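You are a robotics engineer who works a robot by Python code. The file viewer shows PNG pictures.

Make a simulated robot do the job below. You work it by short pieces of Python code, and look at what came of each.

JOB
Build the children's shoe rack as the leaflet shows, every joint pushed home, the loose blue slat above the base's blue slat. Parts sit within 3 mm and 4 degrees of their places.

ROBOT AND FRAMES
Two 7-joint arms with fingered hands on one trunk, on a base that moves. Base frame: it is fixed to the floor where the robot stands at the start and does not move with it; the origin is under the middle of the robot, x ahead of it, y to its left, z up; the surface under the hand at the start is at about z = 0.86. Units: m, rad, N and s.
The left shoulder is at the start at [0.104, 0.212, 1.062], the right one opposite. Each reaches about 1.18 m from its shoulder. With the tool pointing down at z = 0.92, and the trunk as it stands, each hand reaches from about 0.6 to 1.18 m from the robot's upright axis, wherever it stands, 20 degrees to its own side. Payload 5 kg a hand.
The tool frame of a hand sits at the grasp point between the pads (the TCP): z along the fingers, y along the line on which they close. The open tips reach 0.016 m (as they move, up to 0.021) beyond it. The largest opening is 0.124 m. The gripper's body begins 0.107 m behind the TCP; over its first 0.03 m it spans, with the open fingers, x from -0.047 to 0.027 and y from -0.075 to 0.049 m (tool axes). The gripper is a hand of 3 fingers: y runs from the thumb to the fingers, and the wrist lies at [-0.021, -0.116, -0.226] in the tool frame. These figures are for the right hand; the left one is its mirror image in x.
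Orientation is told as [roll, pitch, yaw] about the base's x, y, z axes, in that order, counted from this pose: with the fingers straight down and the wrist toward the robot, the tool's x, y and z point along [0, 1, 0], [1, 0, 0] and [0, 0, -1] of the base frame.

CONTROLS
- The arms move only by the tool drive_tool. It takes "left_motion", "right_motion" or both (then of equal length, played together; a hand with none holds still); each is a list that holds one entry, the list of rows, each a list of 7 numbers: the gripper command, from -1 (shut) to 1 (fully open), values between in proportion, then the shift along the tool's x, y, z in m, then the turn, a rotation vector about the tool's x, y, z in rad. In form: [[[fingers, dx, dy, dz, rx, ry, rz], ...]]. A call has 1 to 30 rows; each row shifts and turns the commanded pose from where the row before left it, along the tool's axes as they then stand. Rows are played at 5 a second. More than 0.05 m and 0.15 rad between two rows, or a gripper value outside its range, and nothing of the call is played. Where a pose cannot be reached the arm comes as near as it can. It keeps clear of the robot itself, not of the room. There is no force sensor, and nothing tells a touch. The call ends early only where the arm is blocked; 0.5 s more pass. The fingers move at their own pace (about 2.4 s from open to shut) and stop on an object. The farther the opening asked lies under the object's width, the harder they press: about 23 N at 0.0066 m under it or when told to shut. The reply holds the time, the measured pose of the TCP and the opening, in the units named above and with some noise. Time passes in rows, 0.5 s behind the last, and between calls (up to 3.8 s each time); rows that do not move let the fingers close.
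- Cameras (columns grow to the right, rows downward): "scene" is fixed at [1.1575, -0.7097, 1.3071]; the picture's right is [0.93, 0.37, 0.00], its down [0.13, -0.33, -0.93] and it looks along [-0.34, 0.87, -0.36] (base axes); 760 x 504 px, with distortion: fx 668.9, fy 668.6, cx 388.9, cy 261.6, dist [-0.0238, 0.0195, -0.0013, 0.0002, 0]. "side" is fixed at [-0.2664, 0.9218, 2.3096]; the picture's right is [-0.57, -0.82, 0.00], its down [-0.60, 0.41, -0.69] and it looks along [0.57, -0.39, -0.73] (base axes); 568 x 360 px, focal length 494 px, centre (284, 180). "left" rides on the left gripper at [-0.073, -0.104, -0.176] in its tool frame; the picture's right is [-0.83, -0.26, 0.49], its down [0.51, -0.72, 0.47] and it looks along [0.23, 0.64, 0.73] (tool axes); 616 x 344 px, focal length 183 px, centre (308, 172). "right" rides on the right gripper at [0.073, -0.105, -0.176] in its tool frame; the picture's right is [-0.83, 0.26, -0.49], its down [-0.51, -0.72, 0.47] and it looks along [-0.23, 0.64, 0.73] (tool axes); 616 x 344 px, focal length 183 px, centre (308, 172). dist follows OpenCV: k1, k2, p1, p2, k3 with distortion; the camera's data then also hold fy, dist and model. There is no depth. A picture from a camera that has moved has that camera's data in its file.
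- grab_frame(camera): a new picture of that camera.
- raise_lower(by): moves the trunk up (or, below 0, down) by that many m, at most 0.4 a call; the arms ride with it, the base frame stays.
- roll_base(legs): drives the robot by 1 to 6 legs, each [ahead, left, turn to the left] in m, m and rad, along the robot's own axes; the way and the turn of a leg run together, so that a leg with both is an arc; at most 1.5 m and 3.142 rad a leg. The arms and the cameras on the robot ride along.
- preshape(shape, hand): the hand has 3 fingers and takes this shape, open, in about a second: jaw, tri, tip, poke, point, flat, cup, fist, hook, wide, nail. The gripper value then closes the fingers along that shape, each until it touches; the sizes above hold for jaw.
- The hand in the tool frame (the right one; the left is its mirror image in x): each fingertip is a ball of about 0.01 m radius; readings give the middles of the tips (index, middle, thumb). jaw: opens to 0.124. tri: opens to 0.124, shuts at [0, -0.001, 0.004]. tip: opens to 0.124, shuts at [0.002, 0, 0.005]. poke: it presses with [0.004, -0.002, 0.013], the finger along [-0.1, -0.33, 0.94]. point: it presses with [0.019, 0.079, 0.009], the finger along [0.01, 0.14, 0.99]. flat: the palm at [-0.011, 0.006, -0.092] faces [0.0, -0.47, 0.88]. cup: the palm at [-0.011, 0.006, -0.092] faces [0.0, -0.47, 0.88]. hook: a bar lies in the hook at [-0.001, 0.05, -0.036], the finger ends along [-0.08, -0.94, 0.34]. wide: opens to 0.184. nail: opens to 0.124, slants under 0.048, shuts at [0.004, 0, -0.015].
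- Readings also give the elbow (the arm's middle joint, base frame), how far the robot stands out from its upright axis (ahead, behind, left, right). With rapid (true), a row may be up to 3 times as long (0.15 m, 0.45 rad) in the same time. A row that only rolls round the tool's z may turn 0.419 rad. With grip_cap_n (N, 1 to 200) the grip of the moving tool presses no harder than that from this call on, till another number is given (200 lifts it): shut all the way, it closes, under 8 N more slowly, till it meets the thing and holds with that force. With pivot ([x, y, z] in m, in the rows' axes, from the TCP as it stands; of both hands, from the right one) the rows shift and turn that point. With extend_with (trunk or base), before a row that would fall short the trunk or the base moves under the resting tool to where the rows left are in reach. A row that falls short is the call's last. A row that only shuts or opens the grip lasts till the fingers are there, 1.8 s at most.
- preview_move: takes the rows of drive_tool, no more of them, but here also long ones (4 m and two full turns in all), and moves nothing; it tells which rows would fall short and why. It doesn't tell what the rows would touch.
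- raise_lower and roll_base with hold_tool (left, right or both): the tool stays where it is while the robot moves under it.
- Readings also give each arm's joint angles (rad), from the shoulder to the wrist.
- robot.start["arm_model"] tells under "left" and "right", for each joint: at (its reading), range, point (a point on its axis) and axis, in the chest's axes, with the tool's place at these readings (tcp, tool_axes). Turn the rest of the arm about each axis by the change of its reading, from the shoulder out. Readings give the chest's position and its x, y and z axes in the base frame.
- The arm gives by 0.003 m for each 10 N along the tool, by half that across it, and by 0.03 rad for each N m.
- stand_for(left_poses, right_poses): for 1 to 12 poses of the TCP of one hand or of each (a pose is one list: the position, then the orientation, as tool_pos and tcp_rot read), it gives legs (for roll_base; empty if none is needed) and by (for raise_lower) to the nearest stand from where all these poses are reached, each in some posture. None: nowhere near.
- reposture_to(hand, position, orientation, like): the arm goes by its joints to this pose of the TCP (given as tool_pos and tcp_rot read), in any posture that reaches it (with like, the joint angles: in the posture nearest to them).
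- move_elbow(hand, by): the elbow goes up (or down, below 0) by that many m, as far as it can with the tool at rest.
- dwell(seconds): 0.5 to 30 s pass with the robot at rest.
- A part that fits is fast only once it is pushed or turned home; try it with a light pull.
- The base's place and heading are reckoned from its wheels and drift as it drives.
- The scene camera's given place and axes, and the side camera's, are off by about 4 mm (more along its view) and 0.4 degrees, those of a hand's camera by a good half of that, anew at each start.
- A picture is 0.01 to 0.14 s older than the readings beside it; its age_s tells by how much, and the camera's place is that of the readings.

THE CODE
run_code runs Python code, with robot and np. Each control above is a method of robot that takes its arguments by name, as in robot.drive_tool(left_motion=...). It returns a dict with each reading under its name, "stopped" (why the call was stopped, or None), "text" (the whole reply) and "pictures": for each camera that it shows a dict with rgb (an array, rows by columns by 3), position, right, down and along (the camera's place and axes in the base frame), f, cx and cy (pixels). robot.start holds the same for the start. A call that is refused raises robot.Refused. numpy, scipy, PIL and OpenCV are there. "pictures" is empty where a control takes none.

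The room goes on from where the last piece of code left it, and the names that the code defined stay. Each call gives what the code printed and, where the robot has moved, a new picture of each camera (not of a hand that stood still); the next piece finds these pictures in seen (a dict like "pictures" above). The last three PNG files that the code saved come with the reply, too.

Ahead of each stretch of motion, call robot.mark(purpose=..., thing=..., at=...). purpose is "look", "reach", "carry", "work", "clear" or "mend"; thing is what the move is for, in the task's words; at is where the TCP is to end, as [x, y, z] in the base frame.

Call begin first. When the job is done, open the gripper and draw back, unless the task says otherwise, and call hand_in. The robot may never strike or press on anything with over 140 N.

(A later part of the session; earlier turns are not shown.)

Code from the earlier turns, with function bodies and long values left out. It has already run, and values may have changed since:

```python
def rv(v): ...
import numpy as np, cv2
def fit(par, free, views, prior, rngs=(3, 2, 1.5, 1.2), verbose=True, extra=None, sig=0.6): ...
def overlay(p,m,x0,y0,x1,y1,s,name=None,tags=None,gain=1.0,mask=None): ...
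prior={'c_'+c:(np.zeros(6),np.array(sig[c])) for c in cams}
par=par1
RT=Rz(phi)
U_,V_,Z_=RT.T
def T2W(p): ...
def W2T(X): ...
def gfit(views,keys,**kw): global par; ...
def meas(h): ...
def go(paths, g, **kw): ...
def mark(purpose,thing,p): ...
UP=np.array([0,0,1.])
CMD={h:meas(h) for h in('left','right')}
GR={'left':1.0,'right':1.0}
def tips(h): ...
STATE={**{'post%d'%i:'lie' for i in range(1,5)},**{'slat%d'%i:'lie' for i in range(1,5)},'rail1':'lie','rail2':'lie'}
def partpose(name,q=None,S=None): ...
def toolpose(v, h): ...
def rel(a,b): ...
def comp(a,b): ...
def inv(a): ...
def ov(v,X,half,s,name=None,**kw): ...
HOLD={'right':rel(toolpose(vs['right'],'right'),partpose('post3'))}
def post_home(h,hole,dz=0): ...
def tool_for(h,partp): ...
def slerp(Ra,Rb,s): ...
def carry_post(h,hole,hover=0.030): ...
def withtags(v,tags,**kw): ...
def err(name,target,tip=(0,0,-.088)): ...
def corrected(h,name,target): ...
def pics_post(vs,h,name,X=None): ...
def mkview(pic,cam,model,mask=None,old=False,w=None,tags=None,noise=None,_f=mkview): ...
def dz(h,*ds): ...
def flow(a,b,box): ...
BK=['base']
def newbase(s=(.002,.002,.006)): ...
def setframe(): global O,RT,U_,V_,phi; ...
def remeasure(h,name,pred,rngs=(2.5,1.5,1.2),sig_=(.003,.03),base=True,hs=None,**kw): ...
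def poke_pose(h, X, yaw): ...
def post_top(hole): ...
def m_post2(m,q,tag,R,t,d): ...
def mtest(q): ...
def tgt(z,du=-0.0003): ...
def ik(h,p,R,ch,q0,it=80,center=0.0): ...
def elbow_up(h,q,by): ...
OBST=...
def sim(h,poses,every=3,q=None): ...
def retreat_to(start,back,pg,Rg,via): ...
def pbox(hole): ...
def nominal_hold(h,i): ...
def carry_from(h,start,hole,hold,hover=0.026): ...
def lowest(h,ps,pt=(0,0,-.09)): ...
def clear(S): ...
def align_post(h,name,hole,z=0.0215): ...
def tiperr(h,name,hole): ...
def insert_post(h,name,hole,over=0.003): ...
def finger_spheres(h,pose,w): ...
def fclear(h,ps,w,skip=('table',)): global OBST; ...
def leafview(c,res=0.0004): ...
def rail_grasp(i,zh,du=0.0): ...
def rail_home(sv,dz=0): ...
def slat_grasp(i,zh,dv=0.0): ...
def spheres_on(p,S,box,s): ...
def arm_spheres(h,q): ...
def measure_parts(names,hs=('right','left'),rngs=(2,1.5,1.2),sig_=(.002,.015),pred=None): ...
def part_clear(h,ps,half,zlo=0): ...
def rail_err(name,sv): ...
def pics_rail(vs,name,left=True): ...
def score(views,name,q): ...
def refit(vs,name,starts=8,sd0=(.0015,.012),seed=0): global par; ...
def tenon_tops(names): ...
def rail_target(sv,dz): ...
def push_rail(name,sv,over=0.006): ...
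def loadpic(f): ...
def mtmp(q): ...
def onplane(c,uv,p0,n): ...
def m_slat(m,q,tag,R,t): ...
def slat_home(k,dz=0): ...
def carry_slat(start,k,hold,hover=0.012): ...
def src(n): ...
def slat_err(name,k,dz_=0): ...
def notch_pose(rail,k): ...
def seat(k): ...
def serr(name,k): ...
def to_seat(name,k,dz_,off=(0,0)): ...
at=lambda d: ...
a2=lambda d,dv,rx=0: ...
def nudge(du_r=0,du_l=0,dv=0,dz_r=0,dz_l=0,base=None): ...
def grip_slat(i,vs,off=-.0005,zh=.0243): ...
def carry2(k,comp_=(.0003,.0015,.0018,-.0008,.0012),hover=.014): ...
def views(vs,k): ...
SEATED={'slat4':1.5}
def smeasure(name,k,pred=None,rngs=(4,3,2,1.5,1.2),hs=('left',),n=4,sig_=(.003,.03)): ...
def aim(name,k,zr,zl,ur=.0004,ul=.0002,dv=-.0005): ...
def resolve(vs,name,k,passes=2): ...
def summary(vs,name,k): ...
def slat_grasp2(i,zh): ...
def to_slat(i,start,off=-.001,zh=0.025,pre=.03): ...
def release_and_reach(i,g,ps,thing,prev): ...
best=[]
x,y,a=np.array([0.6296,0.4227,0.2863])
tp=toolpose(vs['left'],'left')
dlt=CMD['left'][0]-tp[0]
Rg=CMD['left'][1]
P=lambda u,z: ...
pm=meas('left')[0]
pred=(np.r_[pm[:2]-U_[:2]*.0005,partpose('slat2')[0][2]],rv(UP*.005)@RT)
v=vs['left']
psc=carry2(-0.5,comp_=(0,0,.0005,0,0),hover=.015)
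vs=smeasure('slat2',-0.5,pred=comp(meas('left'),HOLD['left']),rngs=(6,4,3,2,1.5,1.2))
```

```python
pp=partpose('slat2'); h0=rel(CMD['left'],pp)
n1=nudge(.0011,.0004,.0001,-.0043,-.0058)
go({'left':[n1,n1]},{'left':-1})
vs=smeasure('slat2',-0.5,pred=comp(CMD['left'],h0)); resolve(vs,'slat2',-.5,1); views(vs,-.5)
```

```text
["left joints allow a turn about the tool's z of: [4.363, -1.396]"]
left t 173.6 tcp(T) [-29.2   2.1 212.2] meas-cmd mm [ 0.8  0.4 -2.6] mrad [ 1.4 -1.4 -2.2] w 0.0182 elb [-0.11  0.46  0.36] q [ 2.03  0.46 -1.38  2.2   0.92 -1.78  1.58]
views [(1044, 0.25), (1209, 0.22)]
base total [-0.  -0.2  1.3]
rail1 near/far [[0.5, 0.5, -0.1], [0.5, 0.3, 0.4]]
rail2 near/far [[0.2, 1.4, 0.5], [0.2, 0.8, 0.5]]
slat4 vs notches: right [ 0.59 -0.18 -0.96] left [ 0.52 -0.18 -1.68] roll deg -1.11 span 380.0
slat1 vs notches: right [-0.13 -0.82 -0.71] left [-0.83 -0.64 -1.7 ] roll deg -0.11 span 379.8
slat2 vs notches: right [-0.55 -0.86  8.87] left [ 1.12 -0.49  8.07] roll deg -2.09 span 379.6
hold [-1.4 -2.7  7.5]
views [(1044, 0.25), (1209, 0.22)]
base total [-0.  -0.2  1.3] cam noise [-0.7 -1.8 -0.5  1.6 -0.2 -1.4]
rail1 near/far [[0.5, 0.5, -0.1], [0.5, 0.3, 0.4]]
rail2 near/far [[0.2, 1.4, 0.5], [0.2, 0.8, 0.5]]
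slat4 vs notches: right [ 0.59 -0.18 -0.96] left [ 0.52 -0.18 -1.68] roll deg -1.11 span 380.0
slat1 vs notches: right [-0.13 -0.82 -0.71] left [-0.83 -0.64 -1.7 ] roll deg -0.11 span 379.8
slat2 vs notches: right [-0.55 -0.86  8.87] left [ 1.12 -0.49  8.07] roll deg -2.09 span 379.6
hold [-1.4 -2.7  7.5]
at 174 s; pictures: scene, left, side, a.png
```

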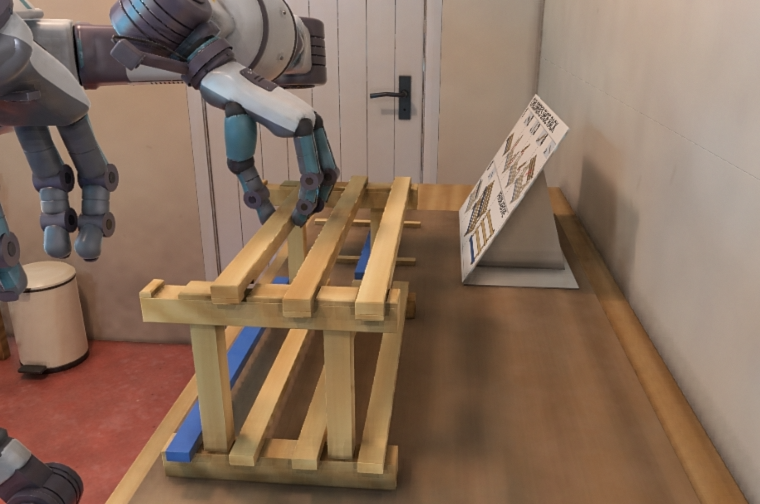

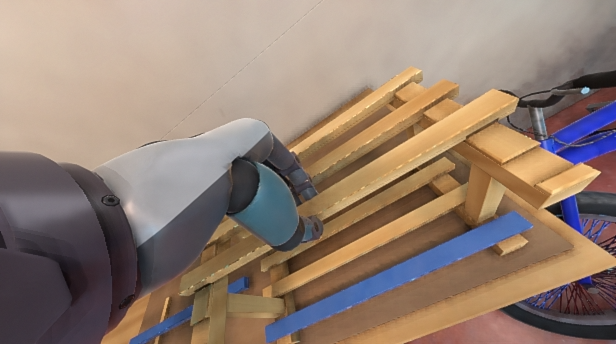

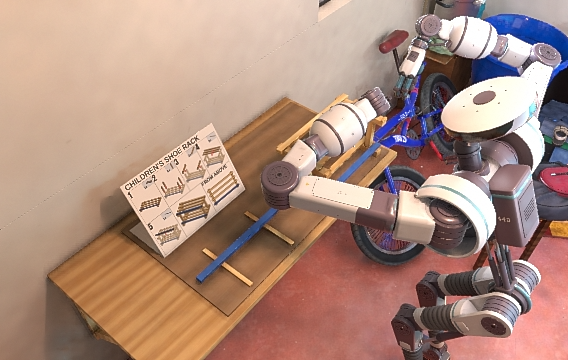

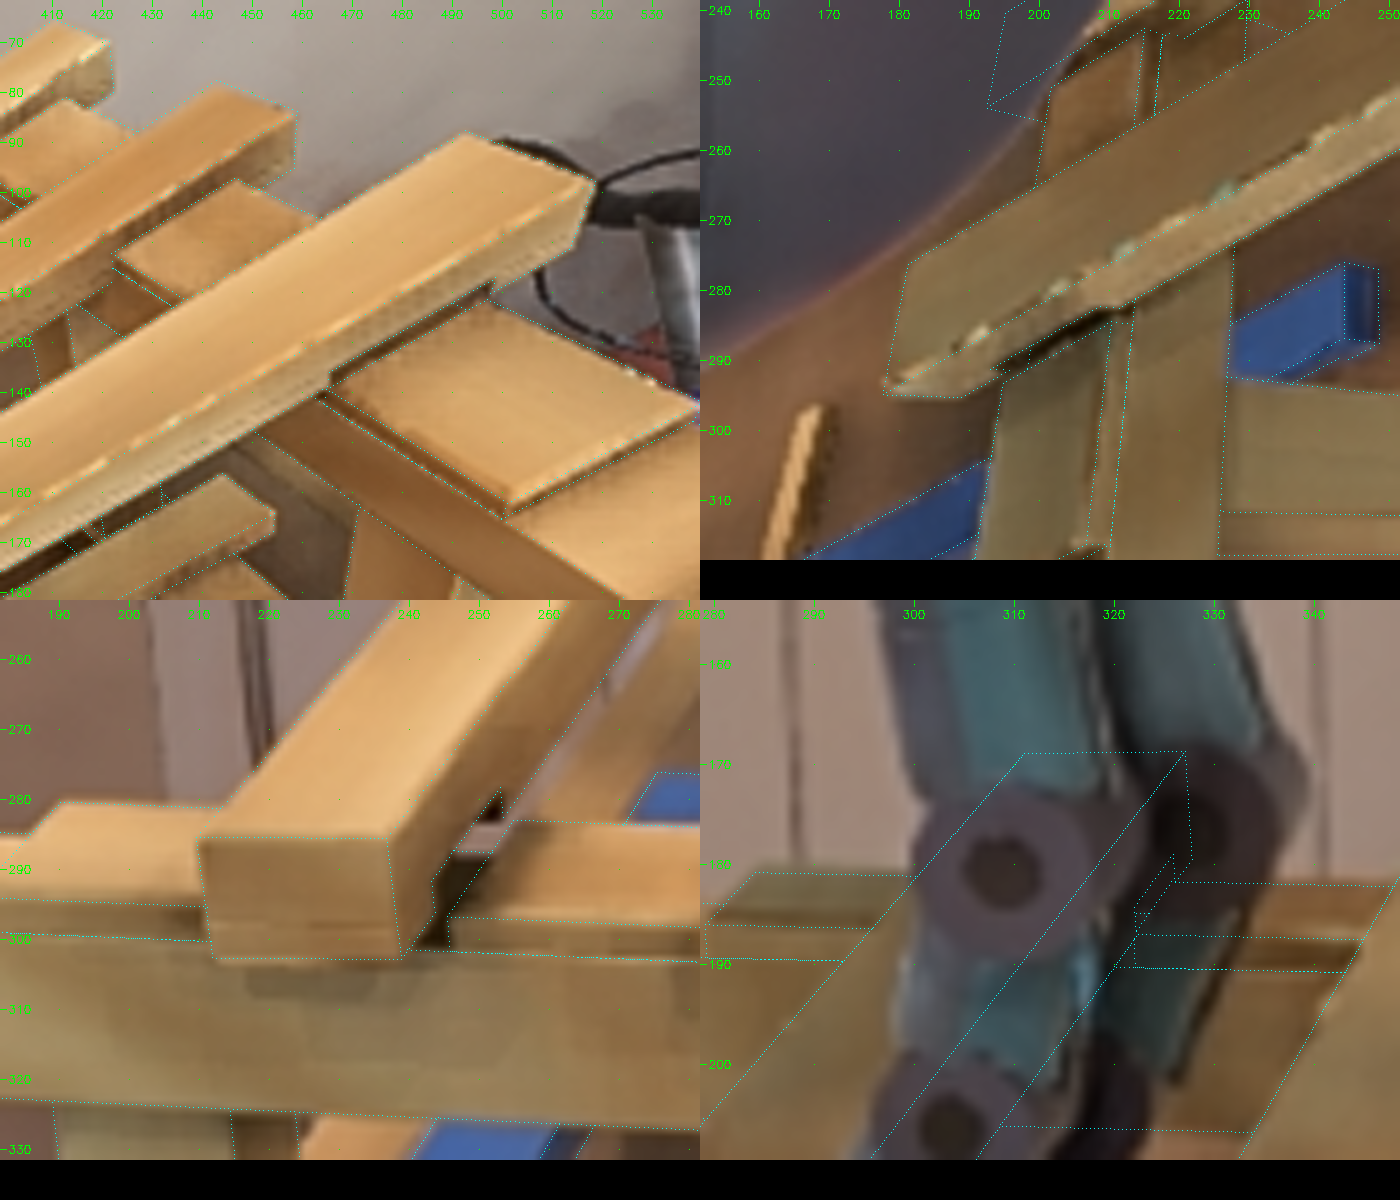

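```python
pp=partpose('slat2'); h0=rel(CMD['left'],pp); b0=CMD['left']
n1=nudge(.0008,-.0011,.0003,.0003,-.0005,b0); n2=nudge(.0008,-.0011,.0003,-.001,-.001,b0)
go({'left':[n1,n2]},{'left':-1})
vs=smeasure('slat2',-0.5,pred=comp(CMD['left'],h0)); views(vs,-.5)
```

```text
["left joints allow a turn about the tool's z of: [4.363, -1.396]"]
left t 174.2 tcp(T) [-29.3   2.3 212.1] meas-cmd mm [ 0.8  0.3 -1.7] mrad [ 2.4 -1.4 -1.1] w 0.0183 elb [-0.12  0.46  0.36] q [ 2.03  0.46 -1.38  2.2   0.92 -1.79  1.59]
views [(1043, 0.26), (1196, 0.22)]
base total [-0.  -0.3  1.7]
rail1 near/far [[0.4, 0.9, -0.3], [0.4, 0.3, 0.3]]
rail2 near/far [[0.2, 1.3, 0.6], [0.2, 0.7, 0.6]]
slat4 vs notches: right [ 0.49 -0.06 -0.96] left [ 0.75 -0.09 -1.6 ] roll deg -1.20 span 380.0
slat1 vs notches: right [-0.24 -0.52 -0.84] left [-0.51 -0.55 -1.36] roll deg -0.14 span 380.0
slat2 vs notches: right [ 3.43 -1.06  8.54] left [-1.78 -1.13  8.83] roll deg -0.90 span 380.0
hold [-1.3 -0.9  6.9]
at 174 s; pictures: scene, side, a.png
```

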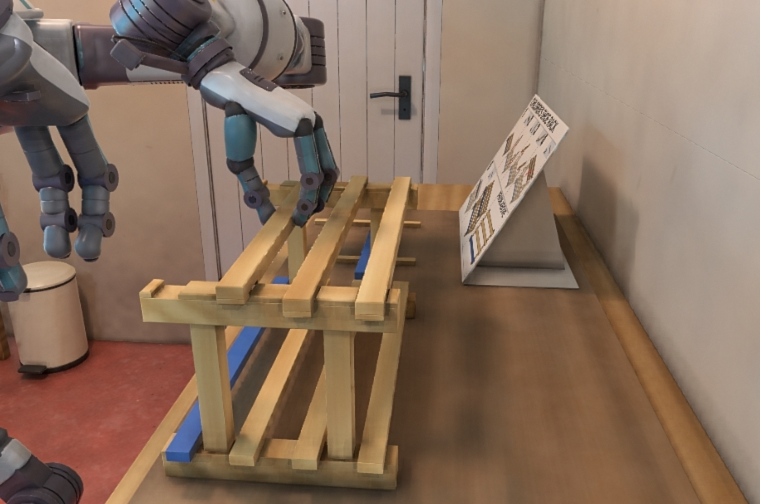

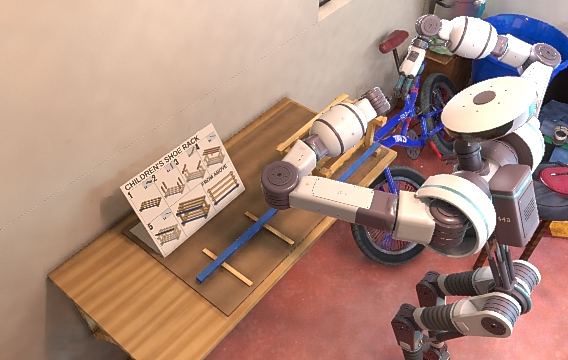

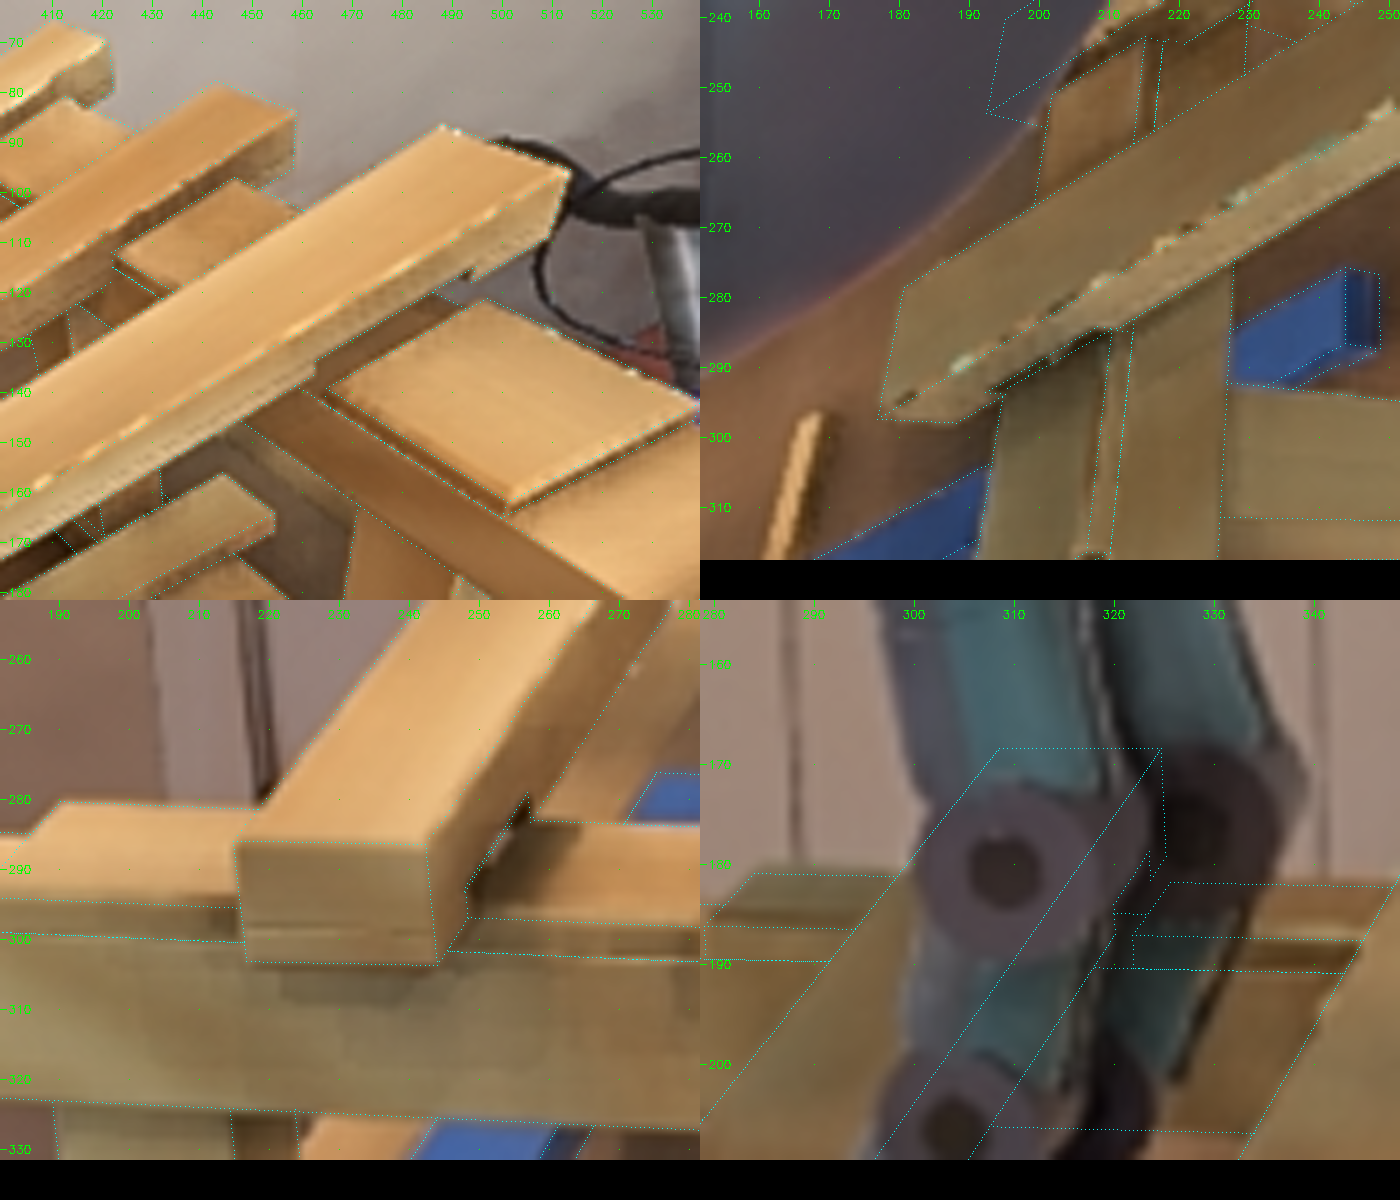

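```python
pp=partpose('slat2'); h0=rel(CMD['left'],pp); b0=CMD['left']
n0=nudge(-.001,.0005,.0005,.0015,.002,b0); n1=nudge(-.0031,.0017,.0008,.0008,.003,b0); n2=nudge(-.0031,.0017,.0008,-.001,.003,b0)
go({'left':[n0,n1,n2]},{'left':-1})
vs=smeasure('slat2',-0.5,pred=comp(CMD['left'],h0),rngs=(6,4,3,2,1.5,1.2)); views(vs,-.5)
```

```text
["left joints allow a turn about the tool's z of: [4.363, -1.396]"]
left t 175.2 tcp(T) [-31.1   3.3 213.7] meas-cmd mm [-0.3  0.5 -1.1] mrad [ 1.7 -3.8 -4.7] w 0.0178 elb [-0.11  0.46  0.36] q [ 2.03  0.46 -1.38  2.21  0.92 -1.79  1.57]
views [(1057, 0.24), (1207, 0.22)]
base total [-0.  -0.2  1.1]
rail1 near/far [[0.5, 1.2, -0.3], [0.4, 0.4, 0.3]]
rail2 near/far [[0.2, 1.4, 0.5], [0.2, 0.6, 0.7]]
slat4 vs notches: right [ 0.63 -0.05 -0.96] left [ 0.75 -0.25 -1.4 ] roll deg -1.27 span 380.2
slat1 vs notches: right [-0.04 -0.62 -0.78] left [-0.66 -0.82 -1.32] roll deg -0.19 span 380.2
slat2 vs notches: right [ 1.24 -0.07  7.19] left [-1.28 -0.28 10.79] roll deg -1.12 span 380.2
hold [-1.1 -0.4  6.4]
at 175 s; pictures: scene, side, a.png
```

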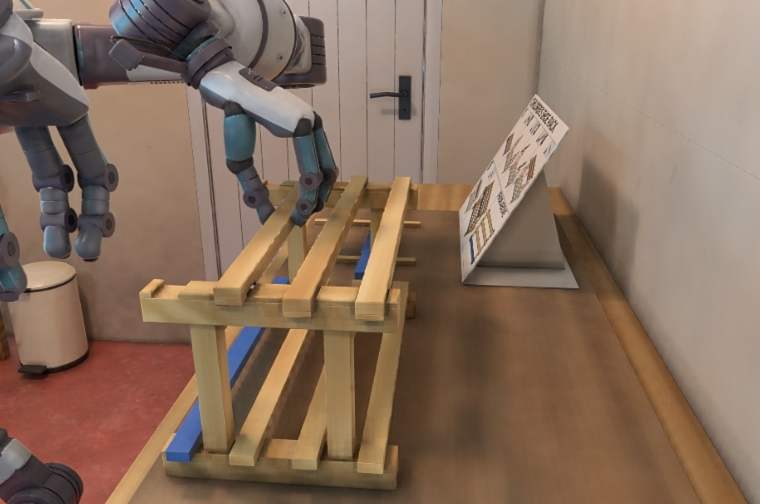

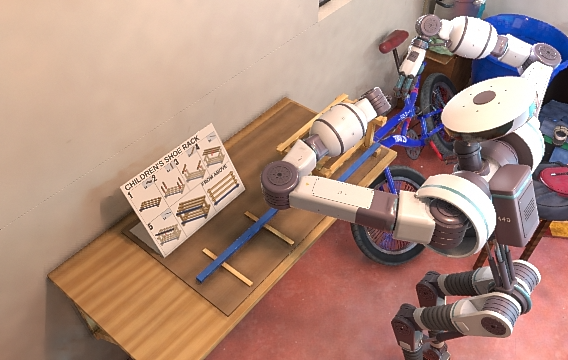

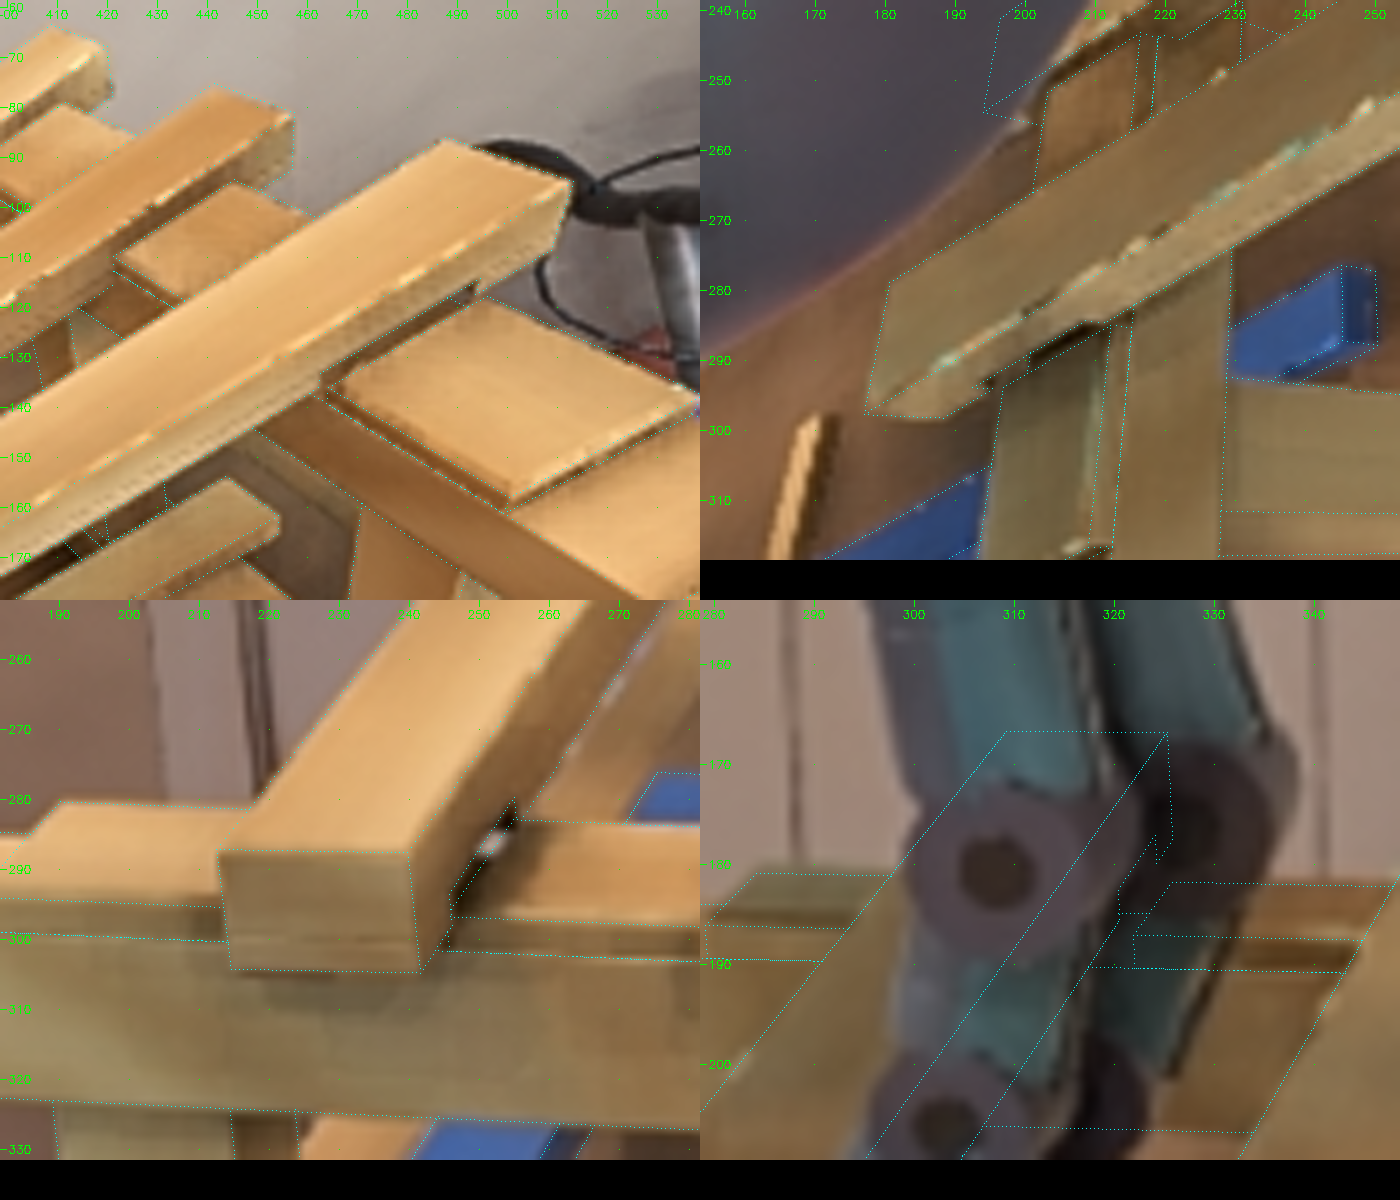

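```python
pp=partpose('slat2'); h0=rel(CMD['left'],pp); b0=CMD['left']
mark('work','plain slat',b0[0]-UP*.01)
n1=nudge(-.0010,.0012,-.0002,-.001,-.001,b0); n2=nudge(-.0010,.0012,-.0002,-.0052,-.004,b0)
go({'left':[n1,n2,n2]},{'left':-1})
vs=smeasure('slat2',-0.5,pred=comp(CMD['left'],h0),rngs=(6,4,3,2,1.5,1.2)); views(vs,-.5)
```

```text
["left joints allow a turn about the tool's z of: [4.363, -1.396]"]
left t 175.9 tcp(T) [-29.3   2.6 208.9] meas-cmd mm [ 1.4  0.1 -1.3] mrad [-1.5 -3.8  1. ] w 0.0178 elb [-0.12  0.46  0.35] q [ 2.02  0.46 -1.39  2.21  0.92 -1.78  1.57]
views [(1045, 0.24), (1210, 0.23)]
base total [-0.  -0.3  1.4]
rail1 near/far [[0.5, 1.6, -0.4], [0.5, 0.5, 0.4]]
rail2 near/far [[0.3, 1.7, 0.5], [0.2, 0.8, 0.6]]
slat4 vs notches: right [ 0.58 -0.32 -0.83] left [ 0.87 -0.35 -1.37] roll deg -1.33 span 380.0
slat1 vs notches: right [-0.07 -0.8  -0.75] left [-0.59 -0.93 -1.34] roll deg -0.22 span 380.1
slat2 vs notches: right [ 1.07 -0.64  0.12] left [-0.75 -0.95  9.19] roll deg -0.89 span 380.2
hold [-1.4 -1.5  6.5]
at 176 s; pictures: scene, left, side, a.png
```

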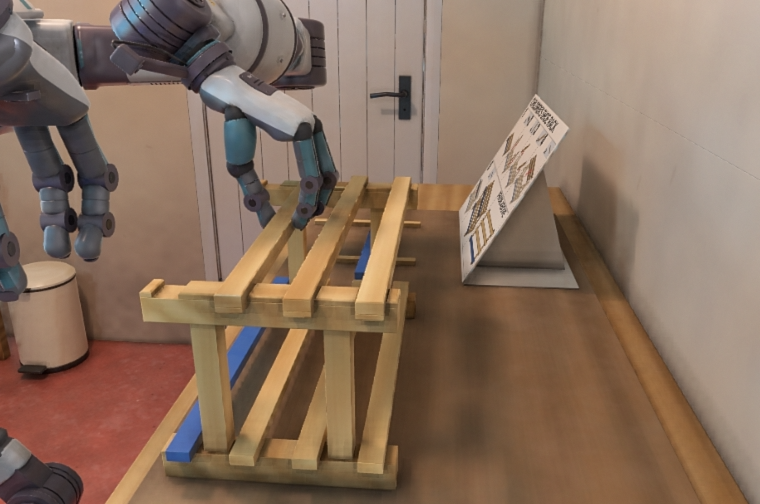

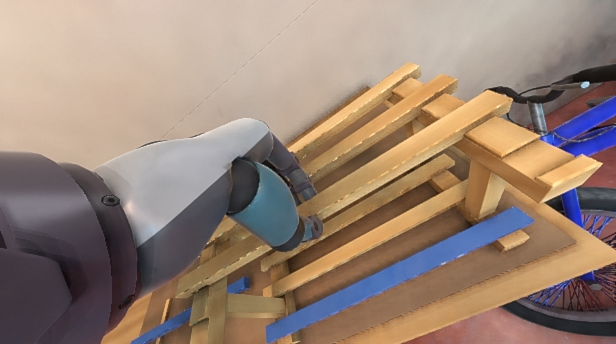

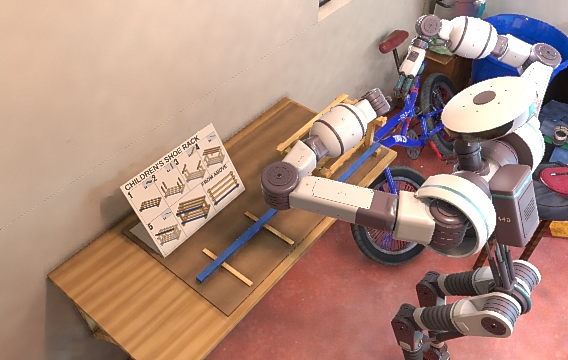

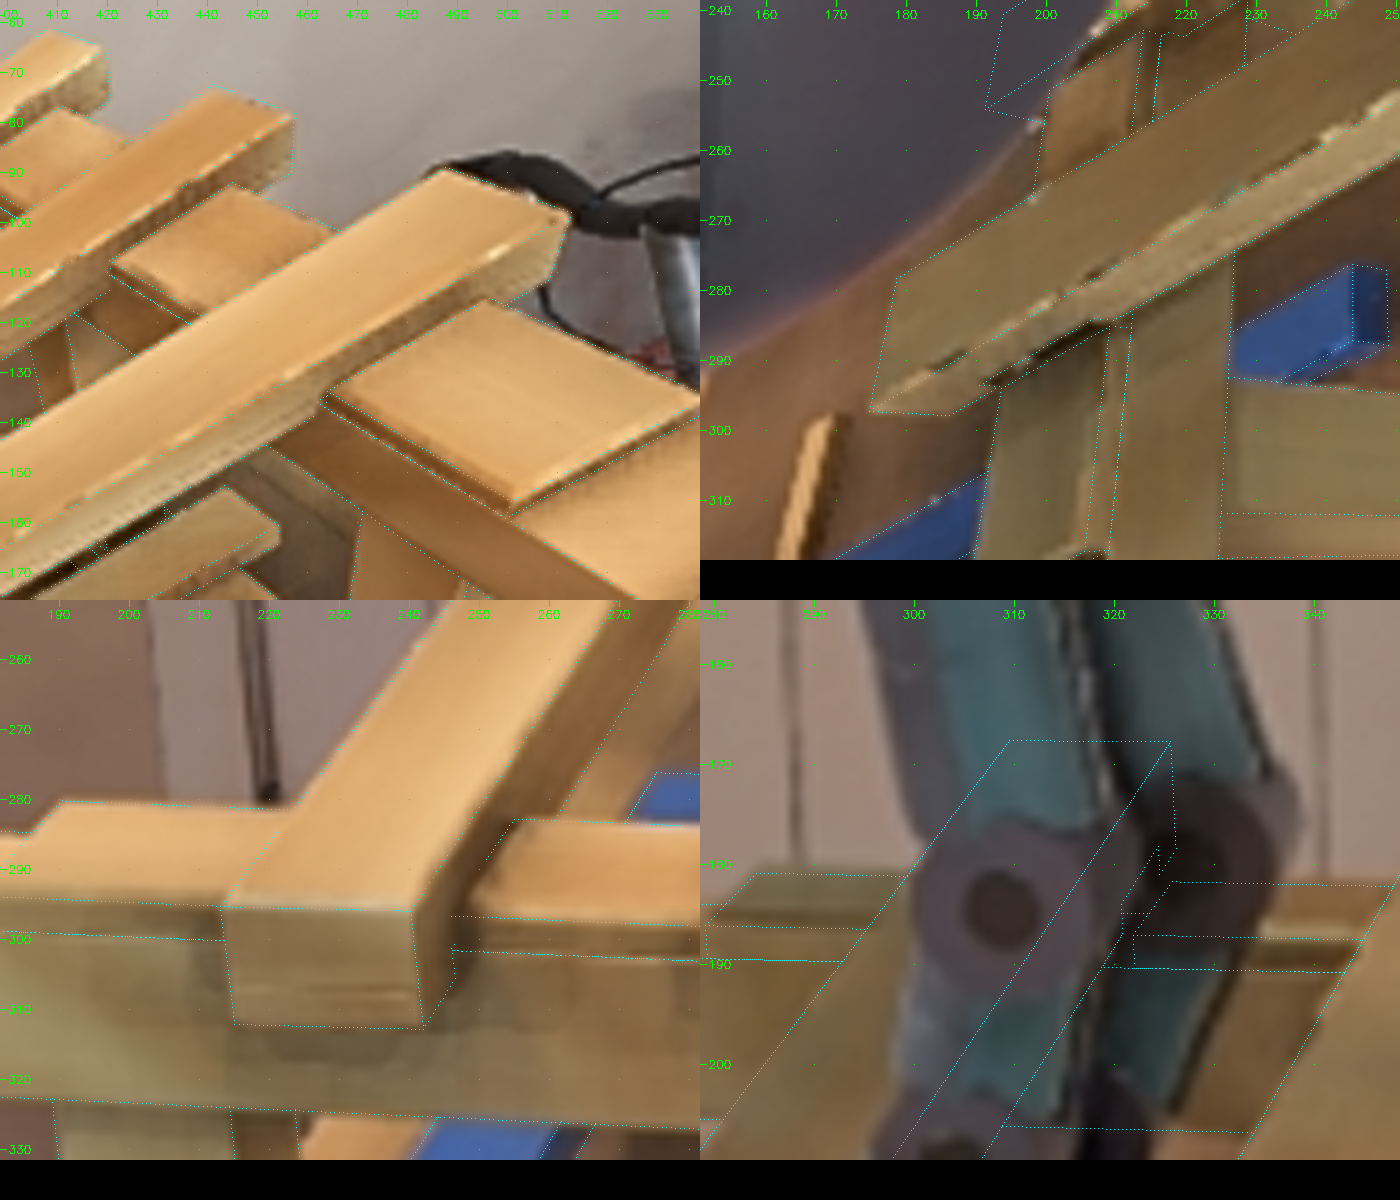

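```python
pp=partpose('slat2'); h0=rel(CMD['left'],pp); b0=CMD['left']
n1=nudge(-.0003,.0009,.0007,0,.0018,b0); n2=nudge(-.0003,.0009,.0007,0,-.002,b0); n3=nudge(-.0003,.0009,.0007,0,-.0062,b0)
go({'left':[n1,n2,n3,n3]},{'left':-1})
vs=smeasure('slat2',-0.5,pred=comp(CMD['left'],h0),rngs=(6,4,3,2,1.5,1.2)); views(vs,-.5)
```

```text
["left joints allow a turn about the tool's z of: [4.363, -1.396]"]
left t 176.8 tcp(T) [-29.3   3.5 205.1] meas-cmd mm [ 1.1  0.2 -2. ] mrad [ 3.9 -2.3 -3.6] w 0.0178 elb [-0.12  0.47  0.35] q [ 2.02  0.47 -1.39  2.21  0.91 -1.77  1.57]
views [(1035, 0.26), (1195, 0.23)]
base total [-0.  -0.2  1.3]
rail1 near/far [[0.7, 1.4, 0.5], [0.6, 1.2, 4.0]]
rail2 near/far [[0.1, 2.0, 0.4], [0.1, 1.0, 0.5]]
slat4 vs notches: right [ 0.76 -0.59 -0.74] left [ 1.09 -1.47 -5.64] roll deg -1.38 span 380.9
slat1 vs notches: right [-0.09 -1.09 -0.66] left [-0.21 -1.57 -4.38] roll deg -0.29 span 380.5
slat2 vs notches: right [ 0.47 -0.38  2.94] left [ 0.79 -0.47 -1.33] roll deg -0.89 span 380.1
hold [-1.4 -2.   8. ]
at 177 s; pictures: scene, left, side, a.png
```

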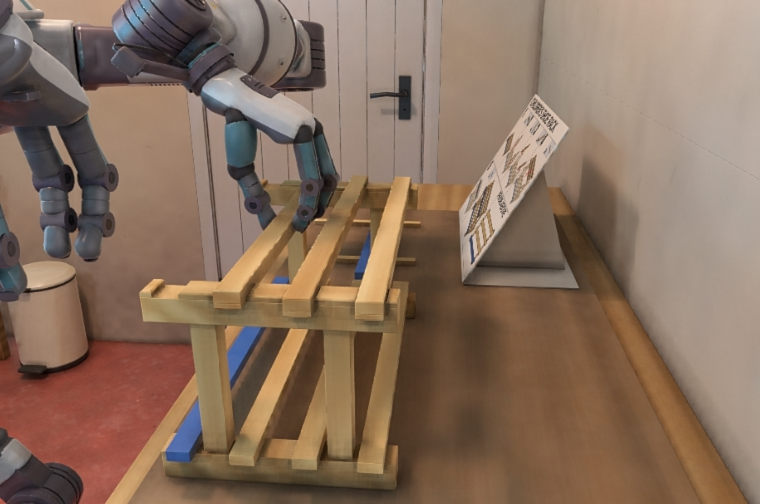

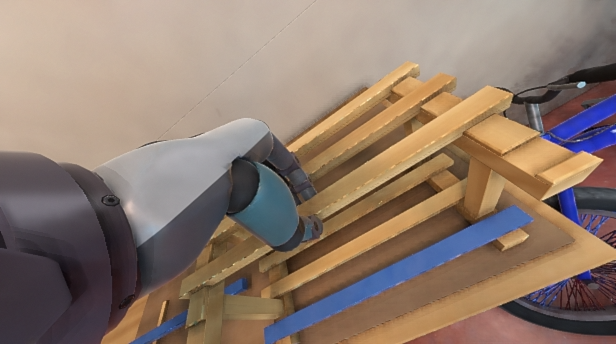

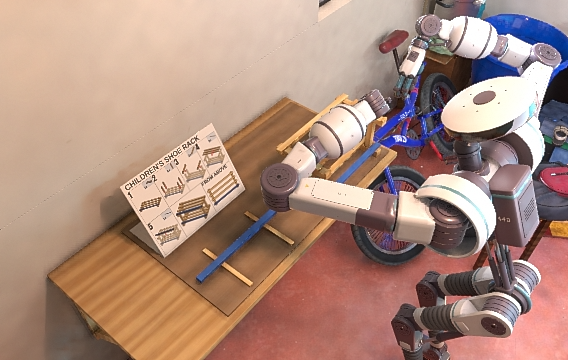

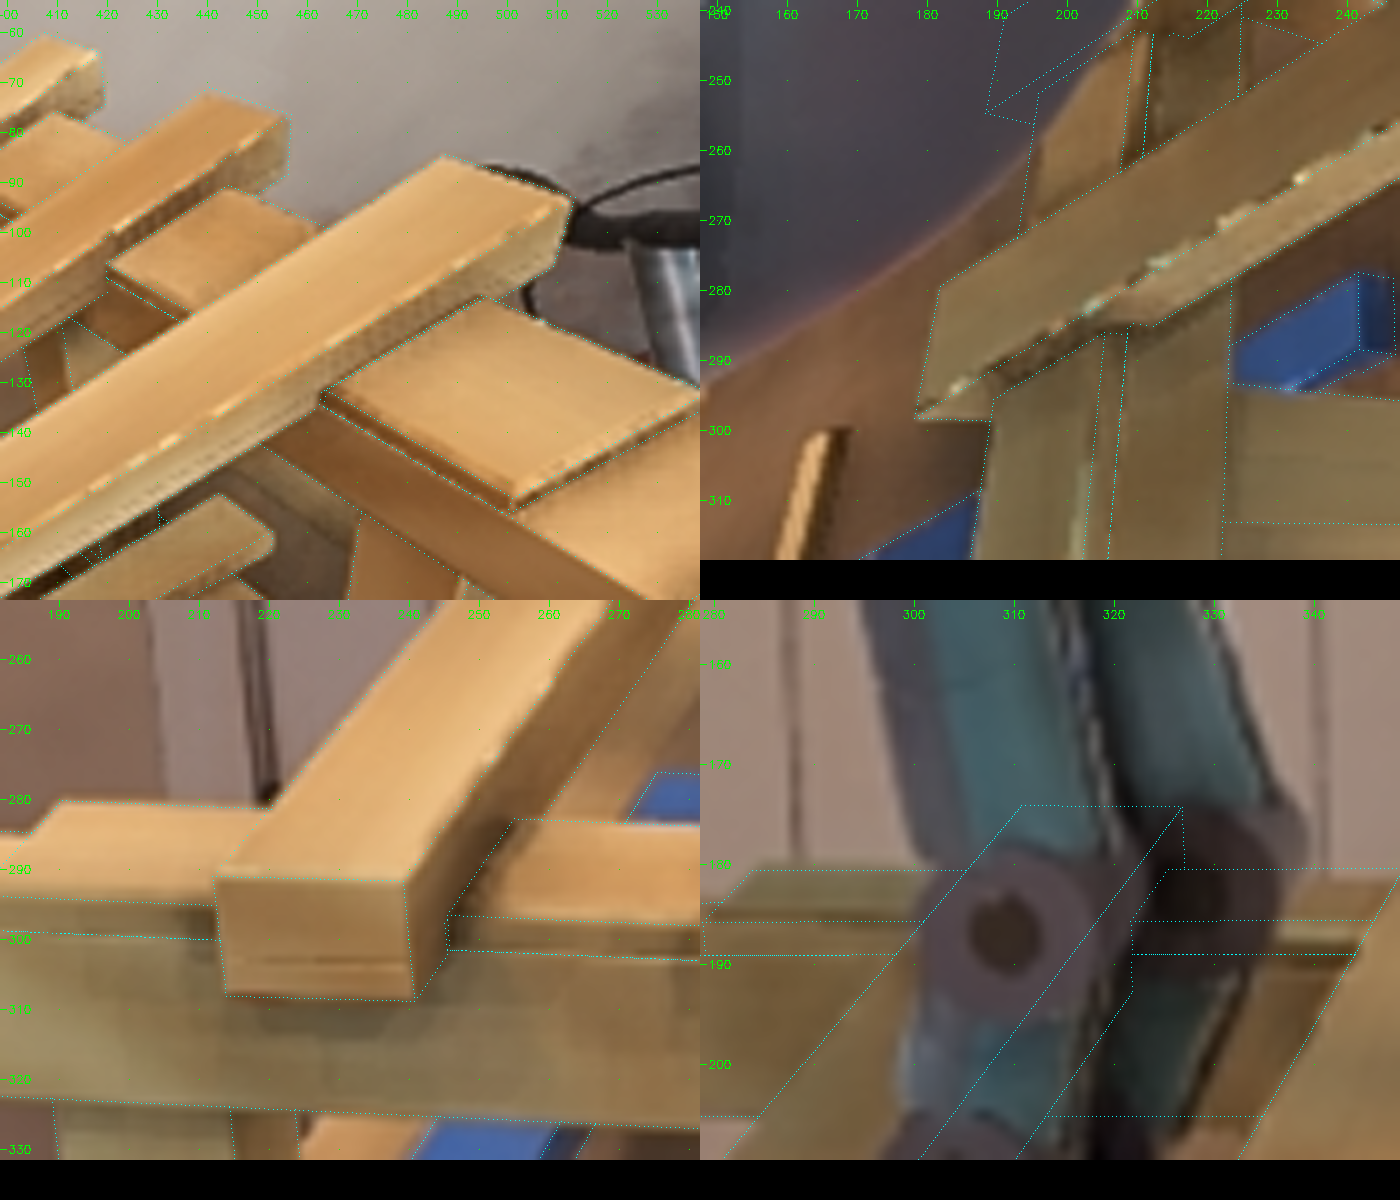

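```python
par[STATE['rail1'][1]]=np.zeros(6)
b0=CMD['left']
n1=nudge(0,-.0002,0,-.0035,-.001,b0); n2=nudge(0,-.0003,0,-.006,-.003,b0)
go({'left':[n1,n2]},{'left':-1})
s_=seat(-.5)[0]
vs=smeasure('slat2',-0.5,pred=(s_[0]-UP*.0005,s_[1]),rngs=(3,2,1.5,1.2)); views(vs,-.5)
```

```text
["left joints allow a turn about the tool's z of: [4.363, -1.396]"]
left t 177.4 tcp(T) [-30.4   3.7 204.2] meas-cmd mm [0.2 0.4 1.6] mrad [-4.1 -4.3 -4.4] w 0.0177 elb [-0.12  0.47  0.35] q [ 2.01  0.47 -1.39  2.21  0.9  -1.77  1.57]
views [(1075, 0.24), (1206, 0.21)]
base total [ 0.  -0.2  1.1]
rail1 near/far [[0.2, 2.0, -0.4], [0.2, 0.8, 0.2]]
rail2 near/far [[0.1, 1.8, 0.4], [0.1, 0.9, 0.6]]
slat4 vs notches: right [ 0.73 -0.43 -0.83] left [ 0.77 -0.69 -1.19] roll deg -1.44 span 380.3
slat1 vs notches: right [-0.07 -0.88 -0.66] left [-0.65 -1.25 -1.54] roll deg -0.34 span 380.4
slat2 vs notches: right [ 0.46 -0.23 -1.14] left [ 0.33 -0.71 -0.34] roll deg -0.30 span 380.5
hold [-1.4 -1.1  7.7]
at 177 s; pictures: scene, side, a.png
```

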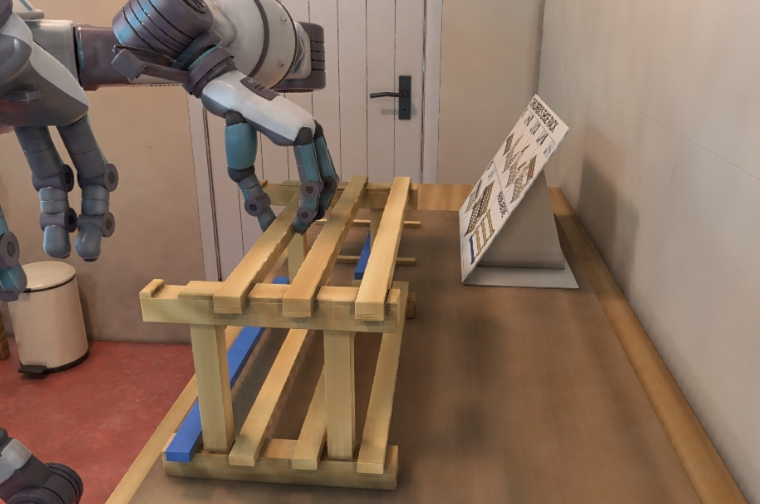

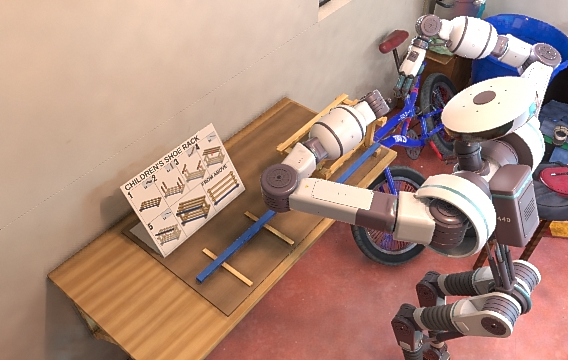

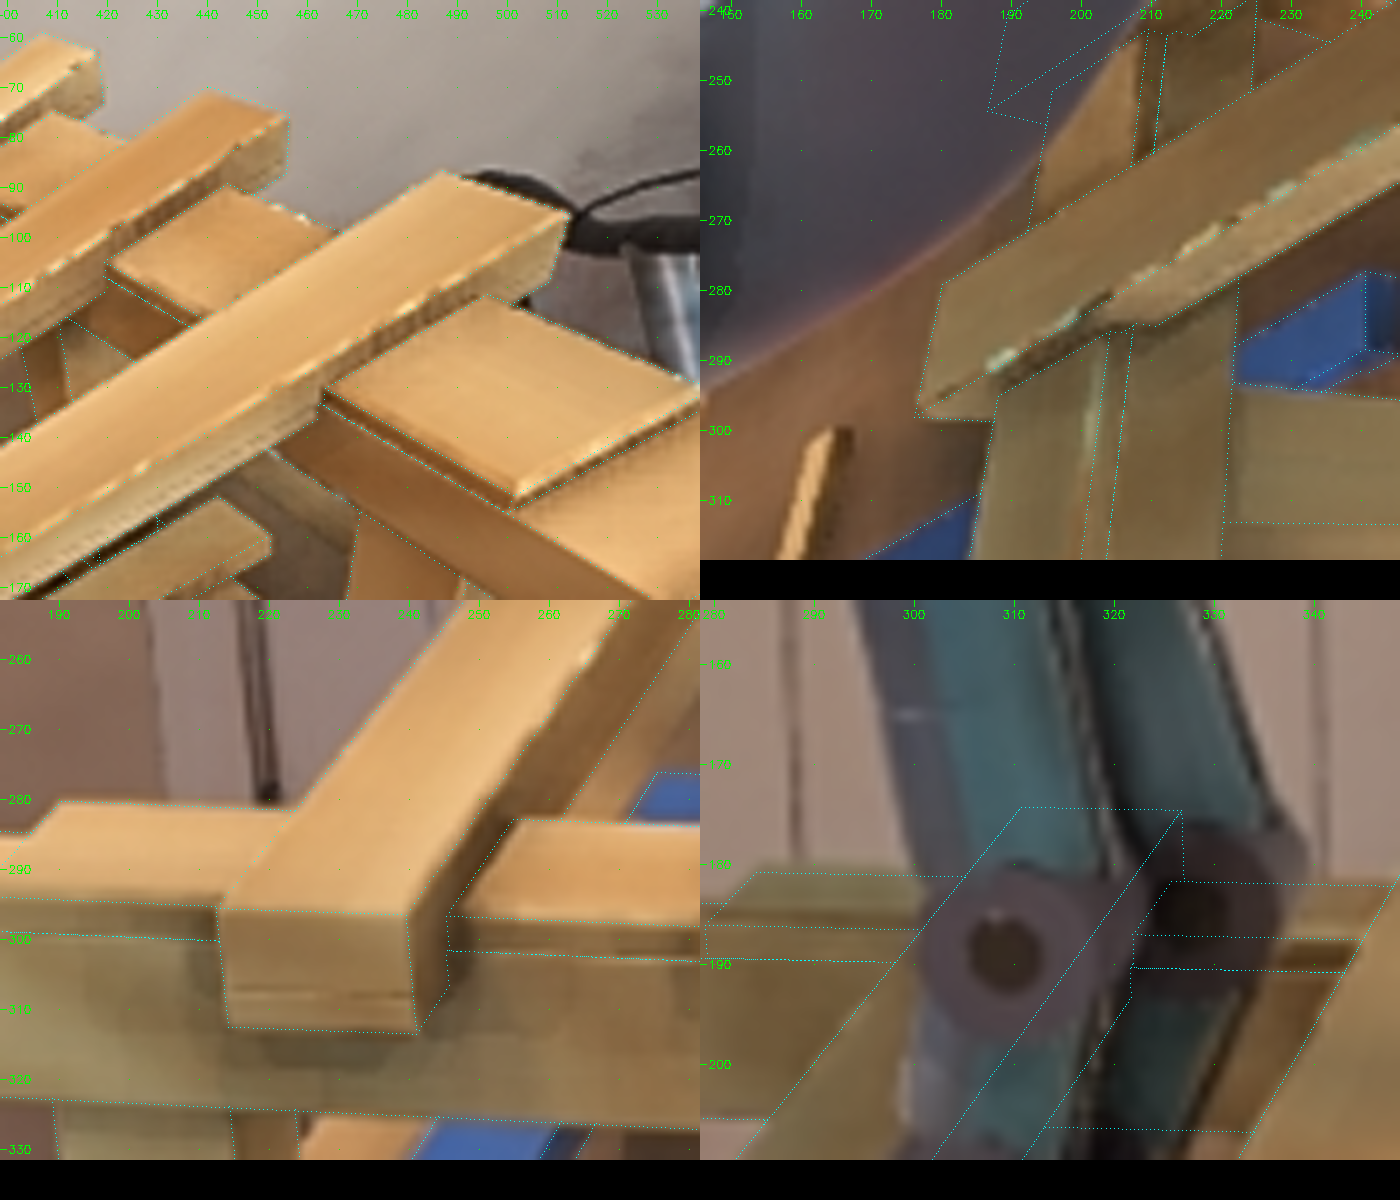

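```python
SEATED['slat2']=-.5
OBST['top2']=([-.043,-.22,.188],[-.019,.22,.206])
g3,ps3=to_slat(3,CMD['left'],off=0,zh=.0243)
q=sim('left',ps3+[g3],every=0); fclear('left',ps3,.032)
vs=release_and_reach(3,g3,ps3,'blue slat','plain slat')
```

```text
left 17 rows; worst clearance 0.060 hand/slats row 16 max err 0.0001
finger clearance [0.006, 0.031, 0.037, 0.04, 0.042, 0.04, 0.038, 0.055, 0.089, 0.127, 0.16, 0.134, 0.102, 0.063, 0.028, 0.01] finger/top2
["left joints allow a turn about the tool's z of: [4.363, -1.396]"]
left t 178.7 tcp(T) [-30.3   2.9 201.7] meas-cmd mm [ 0.3 -0.4 -0.9] mrad [-2.1 -4.4 -4.3] w 0.027 elb [-0.12  0.47  0.35] q [ 2.01  0.47 -1.39  2.22  0.9  -1.77  1.57]
["left joints allow a turn about the tool's z of: [3.665, -2.269]"]
left t 182.3 tcp(T) [ 21.7 505.6  52.7] meas-cmd mm [-1.6  1.2 -1.6] mrad [-1.   3.3 -3.8] w 0.0356 elb [-0.48  0.76  0.34] q [ 1.68  1.48 -1.4   2.1   0.89 -0.86  0.88]
views [(248, 0.2), (1302, 0.2)]
{'slat3': array([ 0.3,  0.3, -1.9])}
base total [-0.1 -0.2  1.6] cam noise [-0.1 -0.8 -0.8  0.9  0.7 -1.4]
rail1 near/far [[0.3, 1.9, -0.3], [0.3, 0.8, 0.3]]
rail2 near/far [[0.5, 1.0, 0.7], [0.5, 0.4, 0.7]]
slat4 vs notches: right [ 0.39 -0.12 -0.91] left [ 0.84 -0.8  -1.4 ] roll deg -1.46 span 380.7
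slat1 vs notches: right [-0.32 -0.53 -0.77] left [-0.31 -1.46 -1.57] roll deg -0.43 span 380.9
slat2 vs notches: right [-0.01  0.58 -1.56] left [ 0.75 -0.61 -0.21] roll deg -0.36 span 381.2
hold [-504.4  -36.7 -145.5]
[0.0221 0.5048 0.0536] [0.024  0.5045 0.025 ]
at 182 s; pictures: scene, left, side, a.png
```

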